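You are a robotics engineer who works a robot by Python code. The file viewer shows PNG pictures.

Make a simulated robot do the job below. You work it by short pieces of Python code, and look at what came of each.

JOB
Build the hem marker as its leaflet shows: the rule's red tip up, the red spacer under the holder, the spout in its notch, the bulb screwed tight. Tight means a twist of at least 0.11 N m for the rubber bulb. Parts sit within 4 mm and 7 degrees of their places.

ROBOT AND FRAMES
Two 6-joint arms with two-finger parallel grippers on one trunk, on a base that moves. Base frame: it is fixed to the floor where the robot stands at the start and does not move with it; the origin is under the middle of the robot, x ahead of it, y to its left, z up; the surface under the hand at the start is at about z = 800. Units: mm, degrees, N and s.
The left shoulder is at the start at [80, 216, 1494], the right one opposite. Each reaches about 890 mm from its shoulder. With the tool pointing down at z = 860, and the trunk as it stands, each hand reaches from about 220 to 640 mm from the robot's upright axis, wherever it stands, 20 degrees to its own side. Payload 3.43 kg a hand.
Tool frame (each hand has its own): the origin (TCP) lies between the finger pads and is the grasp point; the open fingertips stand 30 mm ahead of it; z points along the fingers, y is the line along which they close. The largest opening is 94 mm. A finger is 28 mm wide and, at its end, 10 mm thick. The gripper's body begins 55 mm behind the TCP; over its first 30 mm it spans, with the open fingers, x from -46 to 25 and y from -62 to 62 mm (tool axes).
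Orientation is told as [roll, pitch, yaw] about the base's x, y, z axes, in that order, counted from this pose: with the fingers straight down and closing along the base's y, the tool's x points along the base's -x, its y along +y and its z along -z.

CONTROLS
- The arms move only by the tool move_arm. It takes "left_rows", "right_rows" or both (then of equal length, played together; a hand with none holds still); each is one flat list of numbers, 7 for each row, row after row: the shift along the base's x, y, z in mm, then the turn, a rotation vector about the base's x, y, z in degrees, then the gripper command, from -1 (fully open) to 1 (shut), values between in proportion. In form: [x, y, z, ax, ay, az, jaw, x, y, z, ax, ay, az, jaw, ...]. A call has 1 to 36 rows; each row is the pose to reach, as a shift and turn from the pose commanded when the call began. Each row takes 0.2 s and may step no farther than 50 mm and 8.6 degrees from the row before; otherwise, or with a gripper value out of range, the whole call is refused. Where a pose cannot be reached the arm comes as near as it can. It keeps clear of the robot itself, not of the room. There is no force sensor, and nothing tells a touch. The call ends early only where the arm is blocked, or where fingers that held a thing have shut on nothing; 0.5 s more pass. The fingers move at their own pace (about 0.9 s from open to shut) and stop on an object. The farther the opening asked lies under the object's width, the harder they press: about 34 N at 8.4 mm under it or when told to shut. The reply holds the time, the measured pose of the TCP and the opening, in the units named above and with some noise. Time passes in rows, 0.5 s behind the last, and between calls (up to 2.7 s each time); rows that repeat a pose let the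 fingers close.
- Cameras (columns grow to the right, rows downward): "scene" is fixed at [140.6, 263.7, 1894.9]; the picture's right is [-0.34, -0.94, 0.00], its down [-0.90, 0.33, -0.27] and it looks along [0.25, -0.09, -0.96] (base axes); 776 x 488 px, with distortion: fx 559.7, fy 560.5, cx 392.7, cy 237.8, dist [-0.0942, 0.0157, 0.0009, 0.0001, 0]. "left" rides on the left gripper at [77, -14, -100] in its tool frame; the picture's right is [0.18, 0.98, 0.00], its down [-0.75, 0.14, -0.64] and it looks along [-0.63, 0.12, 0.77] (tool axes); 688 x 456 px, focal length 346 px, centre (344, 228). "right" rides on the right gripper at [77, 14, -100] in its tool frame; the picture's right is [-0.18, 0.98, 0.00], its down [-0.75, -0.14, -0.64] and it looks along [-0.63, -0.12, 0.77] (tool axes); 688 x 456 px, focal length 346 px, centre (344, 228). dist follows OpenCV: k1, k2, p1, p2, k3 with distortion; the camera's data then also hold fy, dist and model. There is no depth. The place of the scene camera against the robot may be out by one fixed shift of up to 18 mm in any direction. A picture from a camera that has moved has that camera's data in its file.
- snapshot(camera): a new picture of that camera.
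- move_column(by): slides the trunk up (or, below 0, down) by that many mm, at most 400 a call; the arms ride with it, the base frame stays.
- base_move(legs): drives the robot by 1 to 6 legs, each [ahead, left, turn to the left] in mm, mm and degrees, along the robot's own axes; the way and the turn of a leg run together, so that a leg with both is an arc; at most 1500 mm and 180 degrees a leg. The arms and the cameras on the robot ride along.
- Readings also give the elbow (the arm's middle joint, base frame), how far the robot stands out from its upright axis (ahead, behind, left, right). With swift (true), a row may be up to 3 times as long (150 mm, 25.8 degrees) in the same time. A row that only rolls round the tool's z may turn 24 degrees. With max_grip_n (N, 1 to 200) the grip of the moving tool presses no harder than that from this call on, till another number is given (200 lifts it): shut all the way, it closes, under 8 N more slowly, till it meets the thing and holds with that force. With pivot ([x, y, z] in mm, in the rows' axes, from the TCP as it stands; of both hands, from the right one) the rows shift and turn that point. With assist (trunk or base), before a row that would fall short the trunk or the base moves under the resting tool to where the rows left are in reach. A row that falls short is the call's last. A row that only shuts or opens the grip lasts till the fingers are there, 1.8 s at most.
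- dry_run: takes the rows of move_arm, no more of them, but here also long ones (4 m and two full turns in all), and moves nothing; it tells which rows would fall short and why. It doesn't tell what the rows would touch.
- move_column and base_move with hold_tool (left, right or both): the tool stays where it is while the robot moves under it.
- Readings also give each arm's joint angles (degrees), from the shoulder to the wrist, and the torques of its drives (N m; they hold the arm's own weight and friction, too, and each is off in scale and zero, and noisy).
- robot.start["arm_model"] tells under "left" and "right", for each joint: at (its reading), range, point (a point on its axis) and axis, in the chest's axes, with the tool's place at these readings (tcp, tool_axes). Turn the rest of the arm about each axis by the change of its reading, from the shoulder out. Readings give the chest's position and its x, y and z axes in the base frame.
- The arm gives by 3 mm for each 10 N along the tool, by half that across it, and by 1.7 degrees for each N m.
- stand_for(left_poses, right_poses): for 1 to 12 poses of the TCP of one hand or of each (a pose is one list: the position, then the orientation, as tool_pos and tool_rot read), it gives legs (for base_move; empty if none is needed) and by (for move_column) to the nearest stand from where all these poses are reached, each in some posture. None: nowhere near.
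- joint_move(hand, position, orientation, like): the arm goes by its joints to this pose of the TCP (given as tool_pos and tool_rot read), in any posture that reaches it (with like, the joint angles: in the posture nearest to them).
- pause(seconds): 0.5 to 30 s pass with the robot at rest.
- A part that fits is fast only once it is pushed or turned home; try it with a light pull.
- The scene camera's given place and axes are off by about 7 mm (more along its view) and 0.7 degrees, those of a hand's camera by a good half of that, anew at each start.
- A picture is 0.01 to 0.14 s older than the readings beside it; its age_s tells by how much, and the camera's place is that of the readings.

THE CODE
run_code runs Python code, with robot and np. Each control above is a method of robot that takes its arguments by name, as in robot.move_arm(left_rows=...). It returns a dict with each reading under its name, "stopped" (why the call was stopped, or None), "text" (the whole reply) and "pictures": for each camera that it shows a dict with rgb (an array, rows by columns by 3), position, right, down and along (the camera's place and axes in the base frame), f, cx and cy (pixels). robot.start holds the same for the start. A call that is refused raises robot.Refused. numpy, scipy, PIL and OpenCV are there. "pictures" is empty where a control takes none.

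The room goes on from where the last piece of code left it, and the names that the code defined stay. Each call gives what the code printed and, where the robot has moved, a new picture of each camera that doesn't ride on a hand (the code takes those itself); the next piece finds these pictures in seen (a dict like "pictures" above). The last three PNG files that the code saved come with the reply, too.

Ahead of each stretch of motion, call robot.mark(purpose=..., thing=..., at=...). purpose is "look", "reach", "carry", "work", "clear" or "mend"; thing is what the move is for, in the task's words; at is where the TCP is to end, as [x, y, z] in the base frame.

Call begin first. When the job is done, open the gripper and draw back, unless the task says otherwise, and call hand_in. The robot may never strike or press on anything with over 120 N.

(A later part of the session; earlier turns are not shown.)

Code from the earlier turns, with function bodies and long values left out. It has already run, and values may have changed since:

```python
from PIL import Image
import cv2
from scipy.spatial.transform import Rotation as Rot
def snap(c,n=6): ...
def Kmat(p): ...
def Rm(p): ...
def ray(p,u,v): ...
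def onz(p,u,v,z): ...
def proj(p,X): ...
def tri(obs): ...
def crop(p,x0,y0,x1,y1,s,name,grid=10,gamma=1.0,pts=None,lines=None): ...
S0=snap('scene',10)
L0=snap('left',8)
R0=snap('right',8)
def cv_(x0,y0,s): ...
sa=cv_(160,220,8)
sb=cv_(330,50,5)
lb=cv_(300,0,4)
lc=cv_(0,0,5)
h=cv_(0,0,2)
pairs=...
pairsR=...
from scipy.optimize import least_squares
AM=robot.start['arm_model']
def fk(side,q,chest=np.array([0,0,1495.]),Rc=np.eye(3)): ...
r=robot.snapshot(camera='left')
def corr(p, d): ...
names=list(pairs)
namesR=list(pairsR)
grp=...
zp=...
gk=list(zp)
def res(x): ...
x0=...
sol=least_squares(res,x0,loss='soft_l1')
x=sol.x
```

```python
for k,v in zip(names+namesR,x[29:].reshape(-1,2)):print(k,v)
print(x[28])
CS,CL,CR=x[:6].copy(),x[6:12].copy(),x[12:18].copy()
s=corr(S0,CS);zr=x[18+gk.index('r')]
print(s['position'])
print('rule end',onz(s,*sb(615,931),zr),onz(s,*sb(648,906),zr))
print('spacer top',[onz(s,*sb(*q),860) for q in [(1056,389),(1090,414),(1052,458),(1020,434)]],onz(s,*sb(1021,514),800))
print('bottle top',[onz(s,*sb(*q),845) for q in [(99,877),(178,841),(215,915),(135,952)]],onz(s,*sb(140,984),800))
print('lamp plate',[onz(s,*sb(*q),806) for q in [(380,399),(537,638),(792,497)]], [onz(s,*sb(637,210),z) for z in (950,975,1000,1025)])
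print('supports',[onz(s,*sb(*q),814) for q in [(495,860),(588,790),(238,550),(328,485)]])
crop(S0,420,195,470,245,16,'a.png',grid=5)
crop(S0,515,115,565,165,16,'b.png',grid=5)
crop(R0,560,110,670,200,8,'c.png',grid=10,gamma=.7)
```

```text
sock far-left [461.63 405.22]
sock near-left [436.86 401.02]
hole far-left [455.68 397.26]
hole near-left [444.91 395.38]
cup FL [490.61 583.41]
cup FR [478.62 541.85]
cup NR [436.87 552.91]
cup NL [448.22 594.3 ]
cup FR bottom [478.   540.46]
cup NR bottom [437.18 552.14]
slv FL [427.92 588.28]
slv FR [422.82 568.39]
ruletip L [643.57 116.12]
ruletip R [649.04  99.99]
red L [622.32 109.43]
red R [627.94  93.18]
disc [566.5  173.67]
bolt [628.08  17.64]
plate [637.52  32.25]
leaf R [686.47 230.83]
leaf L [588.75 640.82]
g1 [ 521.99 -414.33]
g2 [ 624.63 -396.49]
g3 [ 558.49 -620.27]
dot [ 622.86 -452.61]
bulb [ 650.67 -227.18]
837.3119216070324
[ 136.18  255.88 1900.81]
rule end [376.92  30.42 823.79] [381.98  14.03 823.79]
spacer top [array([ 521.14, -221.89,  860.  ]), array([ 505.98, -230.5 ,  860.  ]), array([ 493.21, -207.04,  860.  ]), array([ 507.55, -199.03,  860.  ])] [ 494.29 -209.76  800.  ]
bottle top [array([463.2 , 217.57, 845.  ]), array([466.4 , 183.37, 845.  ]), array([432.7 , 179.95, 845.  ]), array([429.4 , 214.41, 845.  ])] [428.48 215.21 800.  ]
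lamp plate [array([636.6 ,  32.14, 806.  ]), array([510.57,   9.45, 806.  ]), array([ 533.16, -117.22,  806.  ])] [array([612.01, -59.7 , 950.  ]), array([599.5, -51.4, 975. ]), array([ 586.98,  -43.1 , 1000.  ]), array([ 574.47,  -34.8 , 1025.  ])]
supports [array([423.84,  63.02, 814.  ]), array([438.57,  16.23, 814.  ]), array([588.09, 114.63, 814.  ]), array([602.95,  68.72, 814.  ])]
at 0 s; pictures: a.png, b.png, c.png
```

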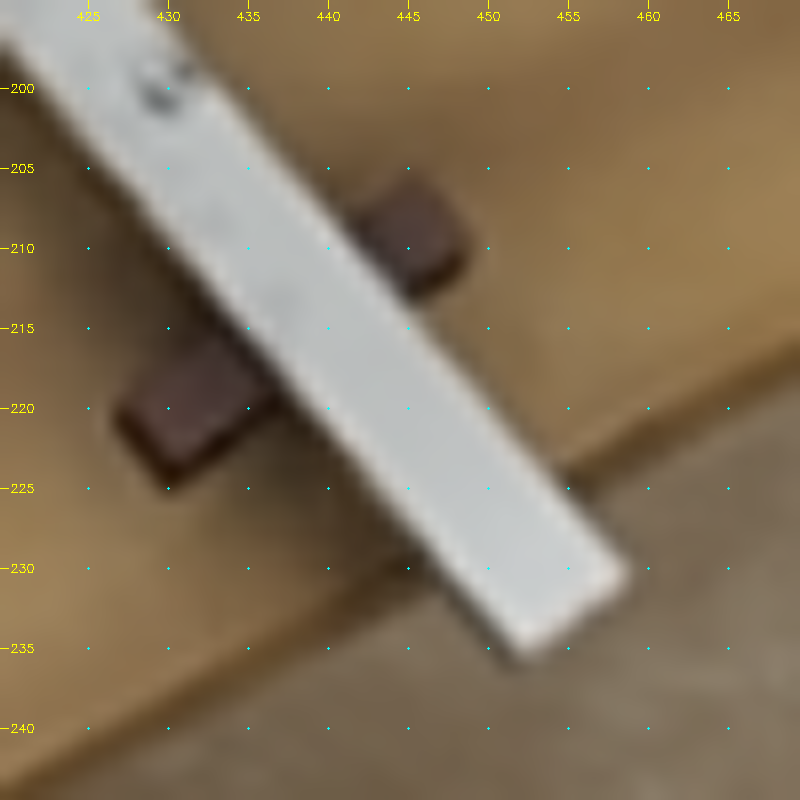

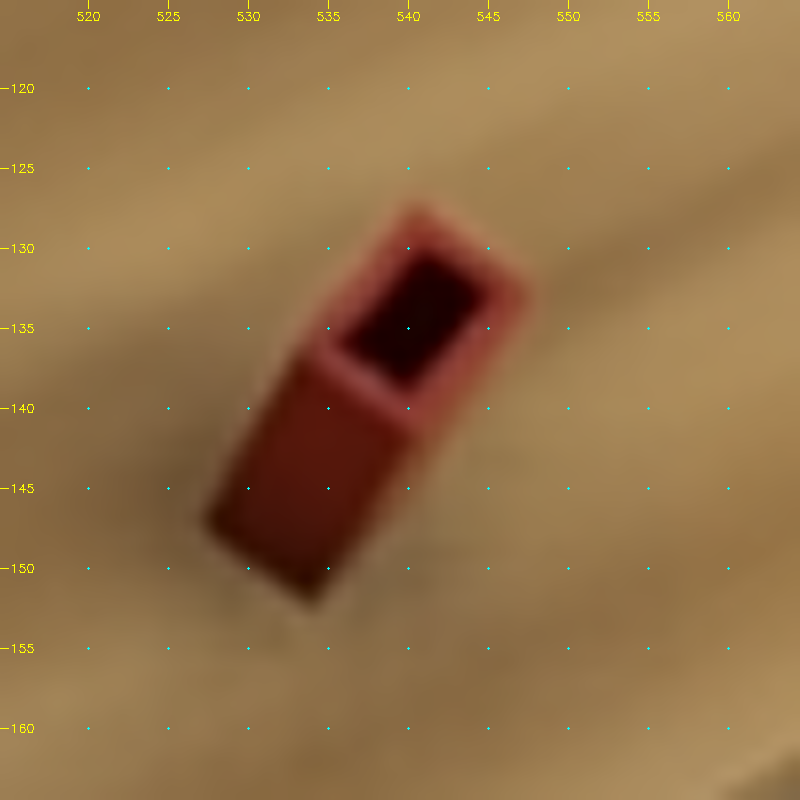

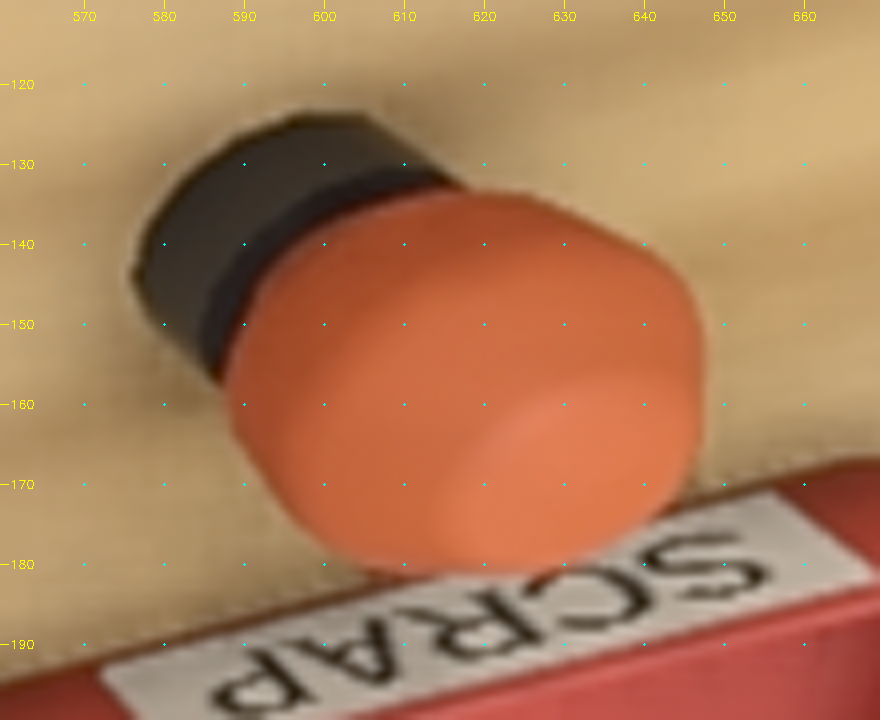

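```python
l0=corr(L0,CL)
for z in (800,808,815,820): print(z,onz(l0,*lb(467,110),z),onz(l0,*lb(345,8),z))
print([onz(l0,*lb(*q),858) for q in [(370,46),(500,161)]])
toolcamL=dict(position=np.array([77,-14,-100.]),right=np.array([.183,.983,0]),down=np.array([-.7536,.1405,-.642]),along=np.array([-.6314,.117,.7666]),f=346.1,cx=344,cy=228)
for q in [(214,522),(1172,632),(70,720),(1295,825),(140,480),(1190,598)]: print(q,onz(toolcamL,*h(*q),-55),onz(toolcamL,*h(*q),-70))
for q in [(455,235),(400,237),(928,318),(965,324),(458,355),(885,415)]: print(q,onz(toolcamL,*h(*q),30))
RD=np.diag([-1.,1,-1])
def Rz(a): return Rot.from_euler('z',a,degrees=True).as_matrix()
def ori(yaw,down):
    # hand points to heading yaw, 'down' degrees below horizontal
    return Rz(yaw)@Rot.from_euler('y',-(90-down),degrees=True).as_matrix()@RD
def ik(side,pos,R,base=(0,0,0),col=0):
    Rb=Rz(base[2]);sg=1 if side=='left' else -1
    w=Rb.T@(np.array(pos)-205*R[:,2]-np.array([base[0],base[1],1495+col]))-np.array([79.6,sg*215.7,0])
    Rt=Rb.T@R;a,b=364.3,319.7;D=np.linalg.norm(w);yaw=np.degrees(np.arctan2(w[1],w[0]))
    c=np.clip((D*D-a*a-b*b)/(2*a*b),-1,1);el=np.arccos(c)
    sh=np.arctan2(np.hypot(w[0],w[1]),-w[2])-np.arctan2(b*np.sin(el),a+b*np.cos(el))
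    j2=np.degrees(sh)-5.85;j4=np.degrees(el)+12.5;fp=np.radians(j2+j4)
    fd=Rz(yaw)@np.array([np.sin(fp),0,-np.cos(fp)])
    return D,yaw*sg,j2,j4,np.degrees(np.arccos(fd@Rt[:,2]))
print(ik('left',[487.5,342.9,1047],RD))
def gp(p,yaw,down,off=16): R=ori(yaw,down);return np.array(p)-off*R[:,2],R
tasks={'rule':('left',[gp([456,47,819],17.8,125),gp([456,47,860],17.8,120),gp([452,387,950],9.7,35),gp([452,387,888],9.7,35)]),
'spacer':('right',[gp([507,-214,840],29.6,40),gp([452,387,1140],9.7,40),gp([452,387,898],9.7,40)]),
'holder':('left',[gp([412,582,835],75,45),gp([452,387,1135],9.7,45),gp([452,387,950],9.7,45)]),
'bottleR':('right',[gp([448,199,835],6,55),gp([460,338,990],99.7,55),gp([460,338,950],99.7,55)]),
'bottleL':('left',[gp([448,199,835],6,55),gp([460,338,990],99.7,55),gp([460,338,950],99.7,55)]),
'bulb':('right',[gp([651,-227,837],0,50)]+[gp([460,338,997],y,50) for y in (20,60,100,130,150,170)])}
for base,col in [((0,0,0),-120),((80,110,0),-100),((90,80,10),-100),((90,120,10),-120)]:
    print(base,col)
    for k,(sd,ps) in tasks.items(): print('  ',k,[(int(ik(sd,p,R,base,col)[0]),int(ik(sd,p,R,base,col)[4])) for p,R in ps])
```

```text
800 [456.79 401.13 800.  ] [443.44 370.07 800.  ]
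808 [455.71 399.43 808.  ] [442.67 369.09 808.  ]
815 [454.77 397.95 815.  ] [441.99 368.24 815.  ]
820 [454.09 396.88 820.  ] [441.51 367.63 820.  ]
[array([442.55, 368.81, 858.  ]), array([455.82, 397.45, 858.  ])]
(214, 522) [ 24.2  -48.65 -55.  ] [ 41.8 -37.1 -70. ]
(1172, 632) [ 25.25  48.55 -55.  ] [ 42.5  27.7 -70. ]
(70, 720) [-16.25 -75.02 -55.  ] [ 14.83 -54.68 -70.  ]
(1295, 825) [-15.35  97.53 -55.  ] [ 15.43  60.35 -70.  ]
(140, 480) [ 28.54 -53.71 -55.  ] [ 44.69 -40.47 -70.  ]
(1190, 598) [ 30.78  46.77 -55.  ] [ 46.18  26.51 -70.  ]
(455, 235) [ 16.57 -48.68  30.  ]
(400, 237) [ 14.21 -59.16  30.  ]
(928, 318) [16.41 48.35 30.  ]
(965, 324) [16.51 56.59 30.  ]
(458, 355) [-10.86 -48.85  30.  ]
(885, 415) [-9.25 48.63 30.  ]
(np.float64(491.5396728647648), np.float64(17.319626693908702), np.float64(13.970176858928253), np.float64(100.85452874597125), np.float64(114.8247056048995))
(0, 0, 0) -120
   rule [(636, 112), (595, 119), (382, 57), (432, 47)]
   spacer [(489, 58), (616, 86), (695, 53)]
   holder [(528, 58), (275, 110), (375, 71)]
   bottleR [(590, 71), (621, 81), (636, 76)]
   bottleL [(434, 62), (450, 121), (470, 116)]
   bulb [(566, 52), (599, 77), (569, 71), (615, 80), (681, 83), (727, 92), (770, 103)]
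(80, 110, 0) -100
   rule [(622, 106), (582, 113), (339, 39), (398, 29)]
   spacer [(497, 75), (493, 100), (597, 72)]
   holder [(467, 60), (176, 105), (322, 57)]
   bottleR [(504, 74), (505, 93), (524, 87)]
   bottleL [(435, 68), (407, 132), (431, 126)]
   bulb [(536, 54), (486, 87), (455, 79), (500, 91), (563, 104), (608, 112), (649, 117)]
(90, 80, 10) -100
   rule [(635, 106), (595, 113), (352, 43), (409, 33)]
   spacer [(475, 79), (496, 103), (599, 76)]
   holder [(486, 60), (204, 106), (337, 60)]
   bottleR [(499, 78), (485, 92), (505, 86)]
   bottleL [(441, 64), (426, 128), (448, 123)]
   bulb [(504, 54), (483, 90), (443, 79), (479, 89), (540, 103), (585, 112), (627, 118)]
(90, 120, 10) -120
   rule [(638, 106), (600, 113), (330, 45), (387, 34)]
   spacer [(475, 86), (453, 107), (556, 80)]
   holder [(460, 68), (187, 112), (316, 63)]
   bottleR [(460, 79), (450, 99), (469, 92)]
   bottleL [(437, 72), (426, 134), (447, 129)]
   bulb [(499, 60), (439, 94), (404, 84), (444, 95), (507, 110), (552, 118), (593, 126)]
at 0 s; pictures: none, as the robot has not moved
```

```python
def rpy(R): return Rot.from_matrix(R@RD).as_euler('xyz',degrees=True)
def frpy(a): return Rot.from_euler('xyz',a,degrees=True).as_matrix()@RD
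def pl(pR): return [float(v) for v in np.r_[pR[0],rpy(pR[1])]]
for k,(sd,ps) in tasks.items():
    if k=='bulb': ps=ps[:5]
    r=robot.stand_for(**{sd+'_poses':[pl(p) for p in ps]}); print(k,r['text'])
r=robot.stand_for(left_poses=[pl(p) for p in tasks['rule'][1]+tasks['holder'][1]],right_poses=[pl(p) for p in tasks['spacer'][1]+tasks['bottleR'][1]+tasks['bulb'][1][:5]]);print(r)
```

```text
rule legs: [[150.0, 150.0, 0.0], [0.0, 0.0, -15.0]]
by: -100.0
spacer legs: [[0.0, 150.0, 0.0], [0.0, 0.0, 15.0]]
by: -100.0
holder legs: []
by: -100.0
bottleR legs: [[75.0, 150.0, 0.0]]
by: -100.0
bottleL legs: []
by: 0.0
bulb legs: [[0.0, 0.0, 30.0]]
by: -200.0
{'stopped': None, 'text': 'legs: None\nby: None', 'legs': None, 'by': None, 'pictures': {}}
at 0 s; pictures: scene
```

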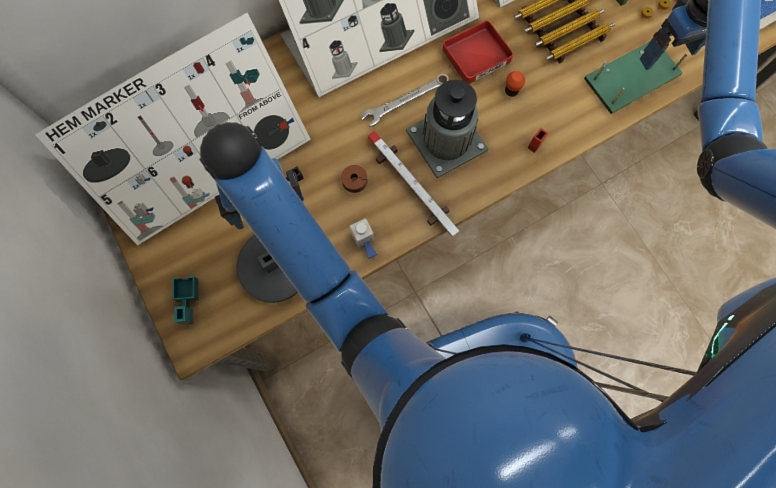

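```python
ST=robot.start
cmd={'left':[np.array([487.6,342.7,1046.5]),RD.copy()],'right':[np.array([532.2,-458.8,1020.5]),RD.copy()]}
def rel(side,p,R,j=-1): return [float(v) for v in np.r_[np.array(p)-cmd[side][0],np.degrees(Rot.from_matrix(R@cmd[side][1].T).as_rotvec()),j]]
def dry(side,ps,base=(0,0,0),col=0):
    rows=[]
    for p,R in ps:
        Rb=Rz(base[2]); rows+=rel(side,Rb.T@(p-np.array([base[0],base[1],col])),Rb.T@R)
    try: return robot.dry_run(**{side+'_rows':rows})['text']
    except robot.Refused as e: return 'REF '+str(e)
print(dry('left',[gp([470,150,960],10,80),gp([456,47,880],17.8,100),gp([456,47,819],17.8,125)],col=-100))
print(dry('right',[gp([507,-214,900],29.6,40),gp([420,100,1100],29,40),gp([452,387,1140],9.7,40),gp([452,387,898],9.7,40)],col=-180))
print(dry('right',[gp([507,-214,900],29.6,40),gp([420,100,1050],29,50)]+[gp([460,338,997],y,50) for y in (60,20,100,130)],col=-180))
```

```text
every row is in reach
right hand would fall short: row 3, 4 (row 3: the arm would meet the robot's body; short by 244.0 mm and 16.0 degrees; no clear posture reaches the last pose from here; it does with the base -141.0 mm ahead and 141.0 to the left; with assist the robot looks for a place from which the rows are in reach)
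right hand would fall short: row 3, 4, 5, 6 (row 3: the arm would meet the other arm; short by 119.0 mm and 16.0 degrees; the last pose is in reach with the trunk moved by -150.0 mm; with assist the robot looks for a place from which the rows are in reach)
at 0 s; pictures: scene
```

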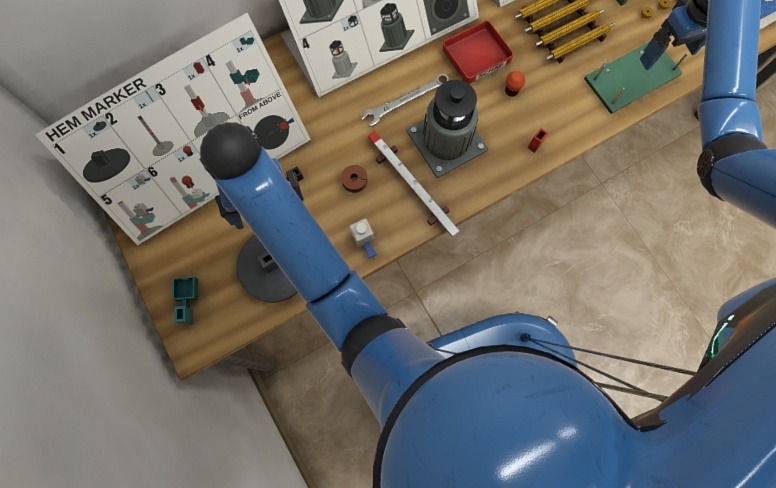

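```python
from scipy.interpolate import PchipInterpolator
def jaw(w): return float(np.clip(1-w/47.,-1,1))
JW={'left':-1.,'right':-1.}
def curve(side,wps,mm,deg):
    P=[cmd[side][0]]+[np.array(w[0],float) for w in wps];Rs=[cmd[side][1]]+[w[1] for w in wps]
    J=[JW[side]]
    for w in wps: J.append(w[2] if len(w)>2 else J[-1])
    Q=[Rot.from_matrix(R).as_quat() for R in Rs]
    for i in range(1,len(Q)):
        if Q[i]@Q[i-1]<0:Q[i]=-Q[i]
    s=[0]
    for i in range(1,len(P)): s.append(s[-1]+max(np.linalg.norm(P[i]-P[i-1])/mm,np.degrees(Rot.from_matrix(Rs[i]@Rs[i-1].T).magnitude())/deg,.3))
    return PchipInterpolator(s,np.c_[P,Q,J]),s[-1]
def ease(n):
    k=min(3,max(1,n//3));v=np.array([min(1,(i+.7)/k,(n-i-.3)/k) for i in range(n)]);return np.cumsum(v)/v.sum(),v.sum()
def plan(mm=36,deg=6.3,n=None,**hands):
    C={s:curve(s,w,mm,deg) for s,w in hands.items()};L=max(c[1] for c in C.values())
    if n is None:
        n=1
        while ease(n)[1]<L:n+=1
    u=ease(n)[0];out={}
    for s,(f,l) in C.items():
        out[s]=[(v[:3],Rot.from_quat(v[3:7]).as_matrix(),float(np.clip(v[7],-1,1))) for v in f(u*l)]
    return out
def rowsof(pl_): return {s+'_rows':sum([rel(s,*w) for w in v],[]) for s,v in pl_.items()}
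BASE=(0,0,0);COL=0;LOG=[]
def check(pl_,dryrun=True):
    for s,v in pl_.items():
        I=np.array([ik(s,p,R,BASE,COL) for p,R,j in v]);pp=[cmd[s]]+v
        st=max(np.linalg.norm(pp[i+1][0]-pp[i][0]) for i in range(len(v)));sr=max(np.degrees(Rot.from_matrix(pp[i+1][1]@pp[i][1].T).magnitude()) for i in range(len(v)))
        print(s,len(v),'rows step %.1f %.1f'%(st,sr),'D',I[:,0].min().round(),I[:,0].max().round(),'j1',I[:,1].min().round(),I[:,1].max().round(),'bend',I[:,4].round().astype(int))
    if dryrun: print(robot.dry_run(**rowsof(pl_))['text'])
def show(r):
    global LAST;LAST=r
    print('t',r['t'],'stopped',r['stopped'],'chest',r['chest position'],'base',r['robot x, y, heading'])
    for s in ('left','right'):
        e=np.degrees(Rot.from_matrix(frpy(r[s+'_tool_rot'])@cmd[s][1].T).as_rotvec())
        print(' ',s,r[s+'_tool_pos'],'dev',np.array(r[s+'_tool_pos'])-cmd[s][0],e,'w',r[s+'_gripper_width'],'q',r[s+'_joint angles'],'tq',r[s+'_joint torques'])
    LOG.append((r,{s:[cmd[s][0].copy(),cmd[s][1].copy()] for s in cmd}))
def run(pl_,**kw):
    r=robot.move_arm(**rowsof(pl_),**kw)
    for s,v in pl_.items(): cmd[s]=[v[-1][0].copy(),v[-1][1].copy()];JW[s]=v[-1][2]
    show(r)
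    if r['stopped']: print(r['text'])
    return r
def column(by,**kw):
    global COL
    r=robot.move_column(by=by,**kw);COL+=by
    for s in cmd:
        if kw.get('hold_tool') not in (s,'both'): cmd[s][0]=cmd[s][0]+[0,0,by]
    show(r);return r
ur=np.array([np.cos(np.radians(17.8)),np.sin(np.radians(17.8)),0]);G=np.array([379.5,22.2,819])+72*ur
for dz,da,dn in [(0,0,135),(20,5,135),(40,10,132),(60,25,128),(60,30,130),(70,40,128)]:
    print(dz,da,dn,np.array(ik('left',*gp(G+[0,0,dz]+da*ur,17.8,dn,21),col=-130)))
SP=np.array([507,-214.5,843.])
for back,dz,dn in [(0,0,45),(40,30,45),(50,40,45),(0,0,50),(50,40,50)]:
    print(back,dz,dn,np.array(ik('right',*gp(SP+[0,0,dz]-back*Rz(119.6)[:,0],119.6,dn,16),col=-130)))
p1=plan(left=[(*gp(G+[0,0,70+130]+40*ur,17.8,128,21),jaw(50))],right=[(*gp(SP+[0,0,40+130]-50*Rz(119.6)[:,0],119.6,45),jaw(55))])
check(p1)
```

```text
0 0 135 [659.71 -13.26  34.    43.2  115.72]
20 5 135 [651.75 -12.98  33.45  47.91 119.63]
40 10 132 [633.76 -13.18  31.29  56.79 123.26]
60 25 128 [620.38 -13.02  31.17  62.43 125.25]
60 30 130 [631.17 -12.42  33.28  57.94 124.86]
70 40 128 [626.83 -12.22  33.76  59.79 125.51]
0 0 45 [637.58  14.94  29.32  55.06 115.11]
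40 30 45 [645.27  17.91  34.7   51.33 118.11]
50 40 45 [646.51  18.6   36.09  50.7  119.12]
0 0 50 [622.04  13.81  26.69  61.76 114.89]
50 40 50 [630.9   17.61  33.23  58.05 119.26]
left 23 rows step 13.9 2.1 D 492.0 627.0 j1 -12.0 17.0 bend [115 116 117 119 120 121 123 124 125 126 126 127 128 128 128 128 128 128 127 127 126 126 126]
right 23 rows step 9.4 6.8 D 570.0 647.0 j1 19.0 28.0 bend [103 104 104 105 105 106 107 107 108 109 110 111 112 113 114 115 116 117 118 118 119 119 119]
left hand would fall short: row 2, 3, 4, 5, 6, 7, 8, 9, 10, 11, 12, 13, 14, 15, 16, 17, 18, 19, 20, 21, 22, 23 (row 2: joint 5 at its end (1 is at the shoulder); short by 4.0 mm and 1.0 degrees; no clear posture reaches the last pose from here; it does with the tool turned by [-23.0, -7.0, 18.0] degrees about the base axes; with assist the robot looks for a place from which the rows are in reach)
right hand would fall short: row 17, 18, 19, 20, 21, 22, 23 (row 17: joint 5 at its end (1 is at the shoulder); short by 9.0 mm and 6.0 degrees; no clear posture reaches the last pose from here; it does with the base 0.0 mm ahead and -200.0 to the left; it does with the tool turned by [5.0, -9.0, -11.0] degrees about the base axes; with assist the robot looks for a place from which the rows are in reach)
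at 0 s; pictures: scene
```

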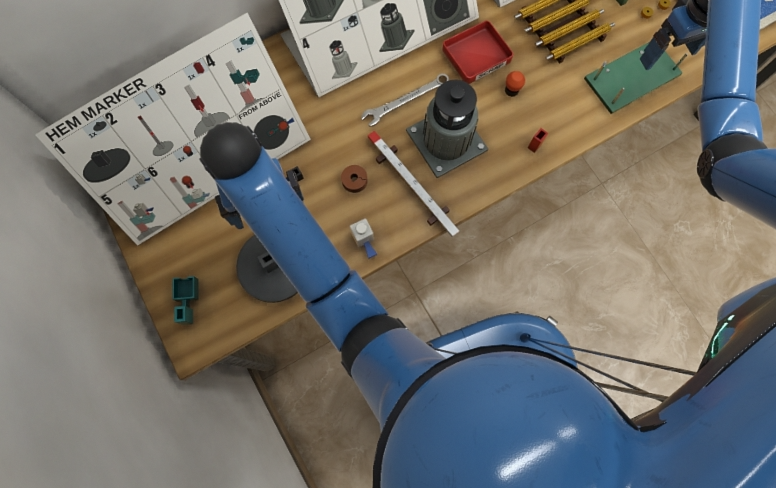

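```python
for c in (-95,-100,-105): print(c,np.array(ik('left',*gp(G,17.8,135,21),col=c)),np.array(ik('right',*gp(SP,119.6,45),col=c)))
pL,RL=gp(G+[0,0,118],17.8,135,21)
pR,RR=gp(SP+[0,0,15+102]-45*Rz(119.6)[:,0],119.6,45)
p1=plan(left=[([505,190,990],ori(8,103),jaw(70)),(pL,RL,jaw(50))],right=[([540,-350,985],ori(60,62),jaw(75)),(pR,RR,jaw(55))])
check(p1)
r0=corr(R0,CR)
for a,b in [((771,130),(788,182)),((811,274),(832,348))]:
    print(onz(r0,*h(*a),806),[onz(r0,*h(*b),z) for z in (860,880,900)])
```

```text
-95 [680.79 -13.26  40.73  23.63 103.89] [658.28  14.94  31.91  44.09 108.08]
-100 [677.71 -13.26  38.98  28.09 106.4 ] [655.25  14.94  31.41  45.92 109.2 ]
-105 [674.65 -13.26  37.72  31.51 108.4 ] [652.24  14.94  30.96  47.63 110.27]
left 23 rows step 18.7 3.6 D 493.0 667.0 j1 -13.0 17.0 bend [115 114 114 114 114 113 114 114 114 114 114 114 114 115 115 115 115 115 115 114 113 113 113]
right 23 rows step 11.6 6.9 D 552.0 672.0 j1 18.0 29.0 bend [103 102 100  98  96  95  94  93  93  94  95  96  97  99 100 102 104 105 107 108 108 108 108]
every row is in reach
[ 542.73 -424.5   806.  ] [array([ 546.58, -423.62,  860.  ]), array([ 539.55, -425.18,  880.  ]), array([ 532.52, -426.74,  900.  ])]
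[ 611.12 -412.48  806.  ] [array([ 620.18, -411.39,  860.  ]), array([ 607.46, -413.9 ,  880.  ]), array([ 594.75, -416.4 ,  900.  ])]
at 0 s; pictures: scene
```

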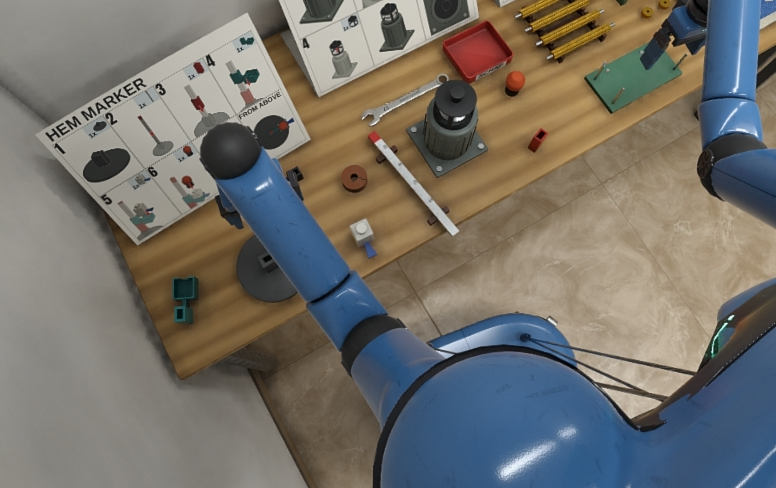

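```python
pR,RR=gp(SP+[0,0,25+102]-28*Rz(119.6)[:,0],119.6,45)
p1=plan(left=[([508,186,986],ori(8,102),jaw(70)),(pL,RL,jaw(50))],right=[([538,-345,990],ori(60,62),jaw(75)),(pR,RR,jaw(55))])
check(p1)
robot.mark(purpose='reach',thing='rule (left hand) and red spacer (right hand)',at=[float(v) for v in gp(G,17.8,135,21)[0]])
r=run(p1);print(r['text'])
V={}
def grab(tag,cams=('scene','left','right'),n=6):
    for c in cams:
        p=snap(c,n)
        if c!='scene': p['cmd']=[cmd[c][0].copy(),cmd[c][1].copy()];p['meas']=[np.array(LAST[c+'_tool_pos']),frpy(LAST[c+'_tool_rot'])];p['w']=LAST[c+'_gripper_width']
        V[c[0].upper()+str(tag)]=p
        Image.fromarray(cv2.resize(p['rgb'],None,fx=2,fy=2,interpolation=cv2.INTER_CUBIC)).save(c+'.png')
V['S0'],V['L0'],V['R0']=S0,L0,R0
grab(1)
```

```text
left 23 rows step 19.5 3.8 D 493.0 667.0 j1 -13.0 17.0 bend [115 114 113 113 113 112 112 112 112 112 112 113 113 113 114 114 114 114 114 114 113 113 113]
right 23 rows step 11.8 6.9 D 549.0 656.0 j1 17.0 29.0 bend [103 102 100  98  97  95  94  94  94  94  95  97  98 100 102 103 105 107 109 111 112 112 113]
every row is in reach
t 5.3 stopped None chest [-0.4, 0.1, 1495.1] base [1.0, -0.6, -0.1]
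  left [463.4, 49.0, 950.5] dev [ 1.21  0.25 -1.35] [-0.13  0.17  0.17] w 49.9 q [-13.2, 35.5, 0.0, 38.1, 23.4, -112.6, 32.4] tq [0.61, 16.4, -1.0, 3.11, 0.3, -0.79, -0.19]
  right [527.0, -250.1, 980.3] dev [ 0.58 -1.42 -1.01] [-0.12  0.01  0.27] w 54.0 q [17.1, 34.6, 0.0, 45.5, 31.6, -112.9, -133.1] tq [-0.33, 16.77, 1.09, 5.63, 0.46, -0.71, 0.2]
t: 5.3
left_tool_pos: [463.4, 49.0, 950.5]
left_tool_rot: [-0.1, 45.2, 17.9]
left_gripper_width: 49.9
left_joint angles: [-13.2, 35.5, 0.0, 38.1, 23.4, -112.6, 32.4]
left_joint torques: [0.61, 16.4, -1.0, 3.11, 0.3, -0.79, -0.19]
left_elbow: [315.2, 159.6, 1221.1]
right_tool_pos: [527.0, -250.1, 980.3]
right_tool_rot: [0.1, -44.9, 119.8]
right_gripper_width: 54.0
right_joint angles: [17.1, 34.6, 0.0, 45.5, 31.6, -112.9, -133.1]
right_joint torques: [-0.33, 16.77, 1.09, 5.63, 0.46, -0.71, 0.2]
right_elbow: [307.5, -285.9, 1217.4]
left joints allow a turn about the tool's z of: [200.0, -140.0]
right joints allow a turn about the tool's z of: [300.0, -40.0]
trunk travel left (down, up): [-825.0, 15.0]
robot x, y, heading: [1.0, -0.6, -0.1]
stands out: [658.0, 332.0, 304.0, 432.0]
chest position: [-0.4, 0.1, 1495.1]
chest axes: [[1.0, 0.0, -0.0002], [0.0, 1.0, 0.0001], [0.0002, -0.0001, 1.0]]
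at 5 s; pictures: scene, scene.png, left.png, right.png
```

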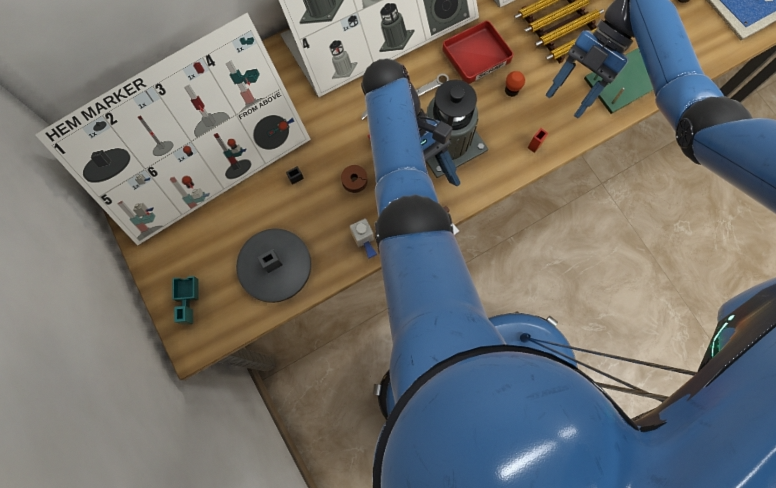

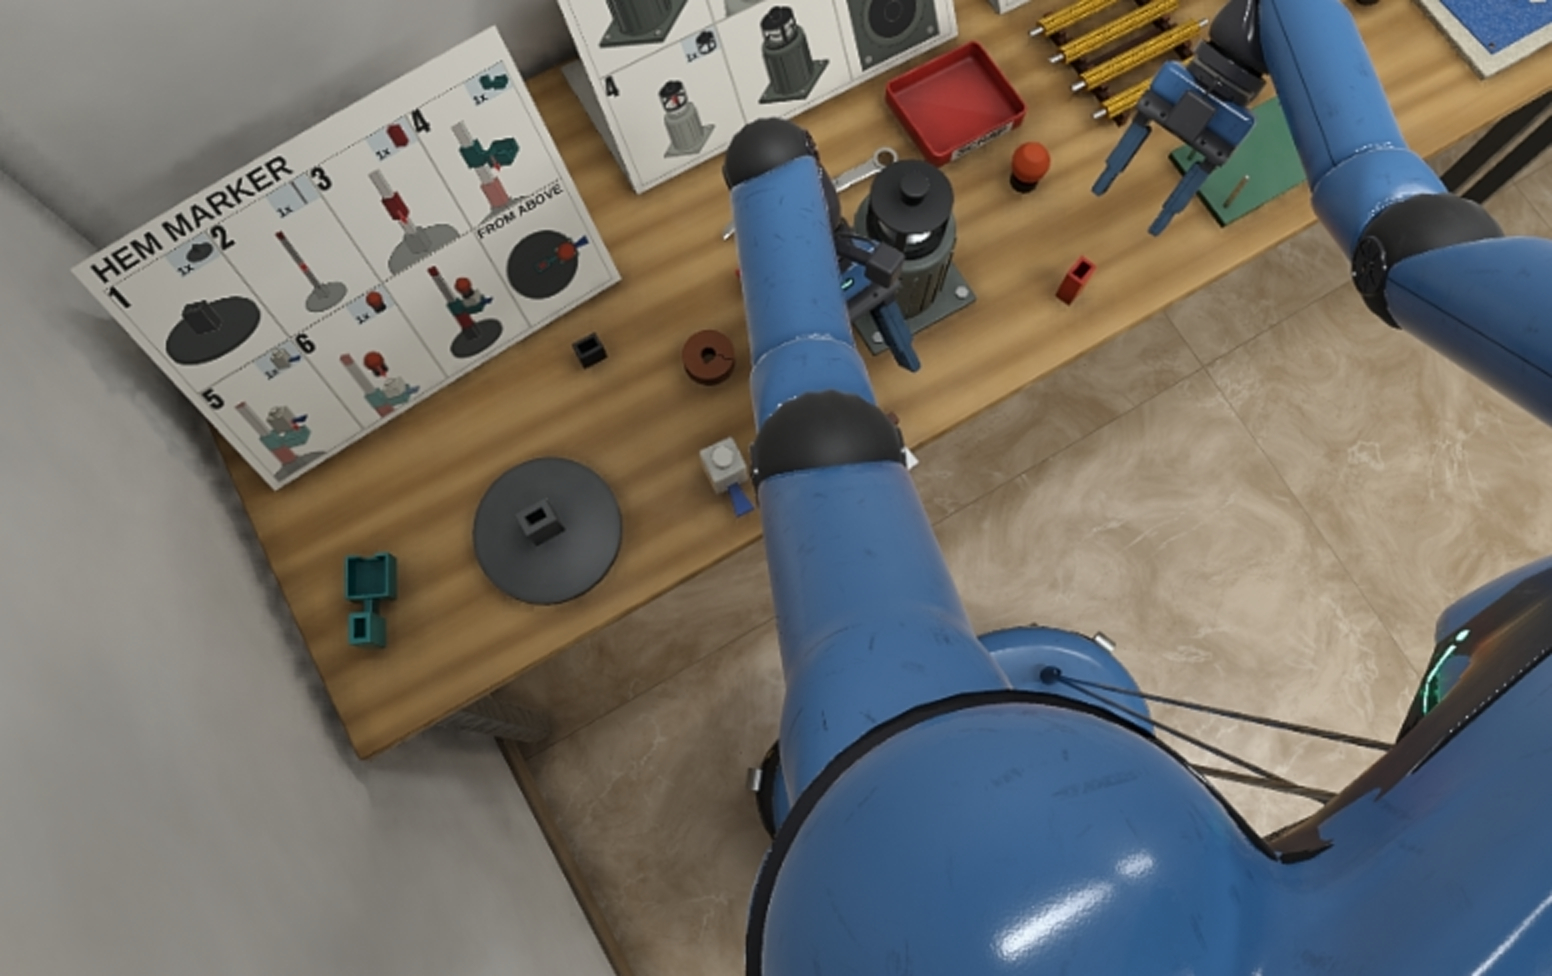

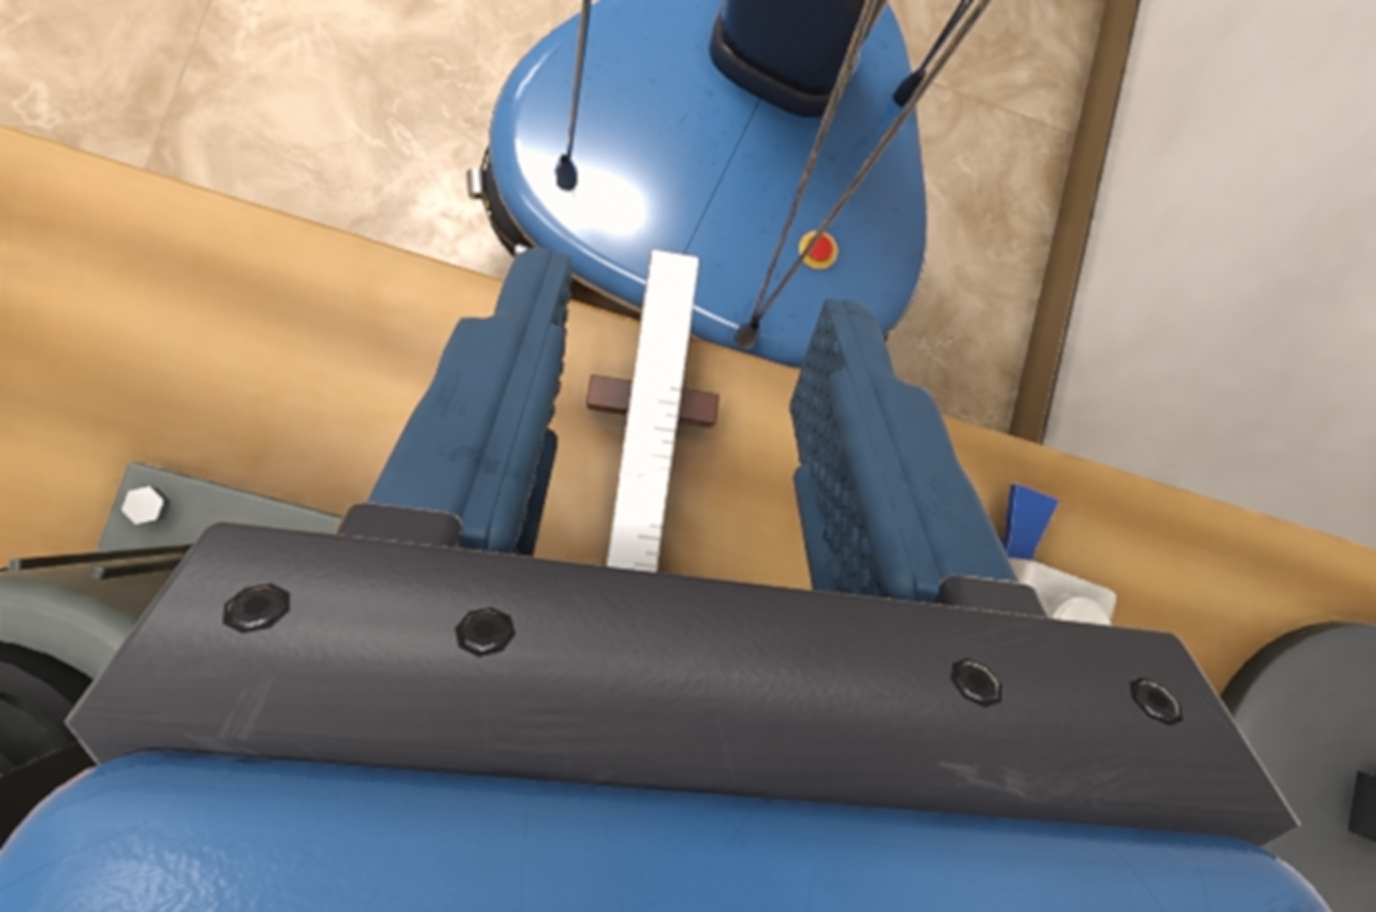

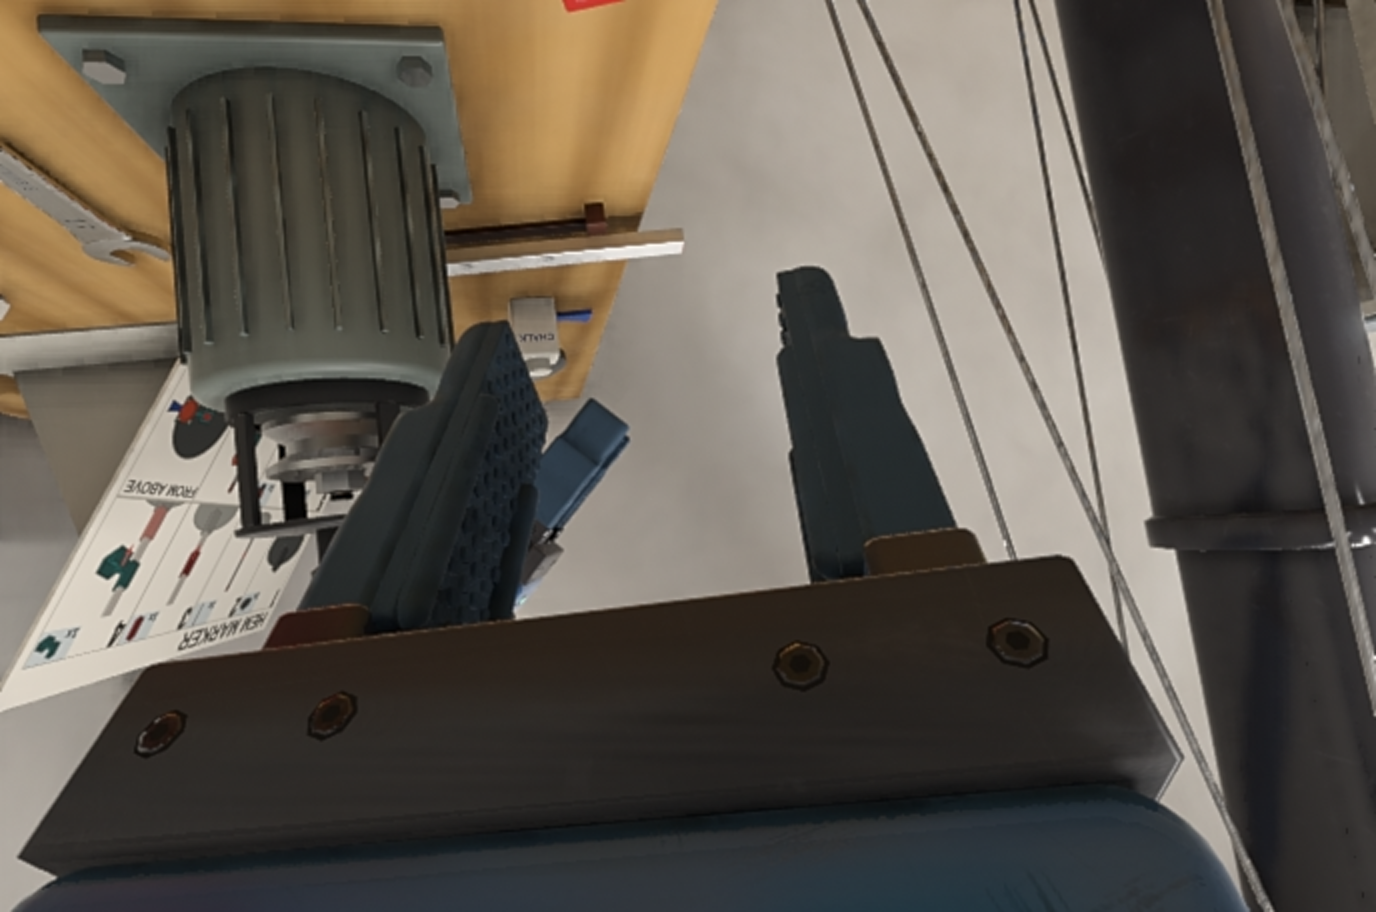

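```python
crop(V['L1'],280,110,400,295,6,'a.png',gamma=1.3)
crop(V['R1'],205,80,355,250,7,'b.png',gamma=.9)
crop(V['S1'],230,222,320,310,11,'c.png',gamma=.7)
for k in ['L1','R1']:
    p=V[k];R=p['meas'][1];print(k,R.T@(p['position']-p['meas'][0]),(Rm(p)@R).round(4).tolist())
```

```text
L1 [ 78.6  -15.18 -99.93] [[0.1827, 0.9832, -0.0008], [-0.7529, 0.1394, -0.6432], [-0.6323, 0.1181, 0.7657]]
R1 [ 77.4   14.27 -98.28] [[-0.1848, 0.9828, -0.0006], [-0.7513, -0.1417, -0.6446], [-0.6336, -0.1187, 0.7645]]
at 5 s; pictures: a.png, b.png, c.png
```

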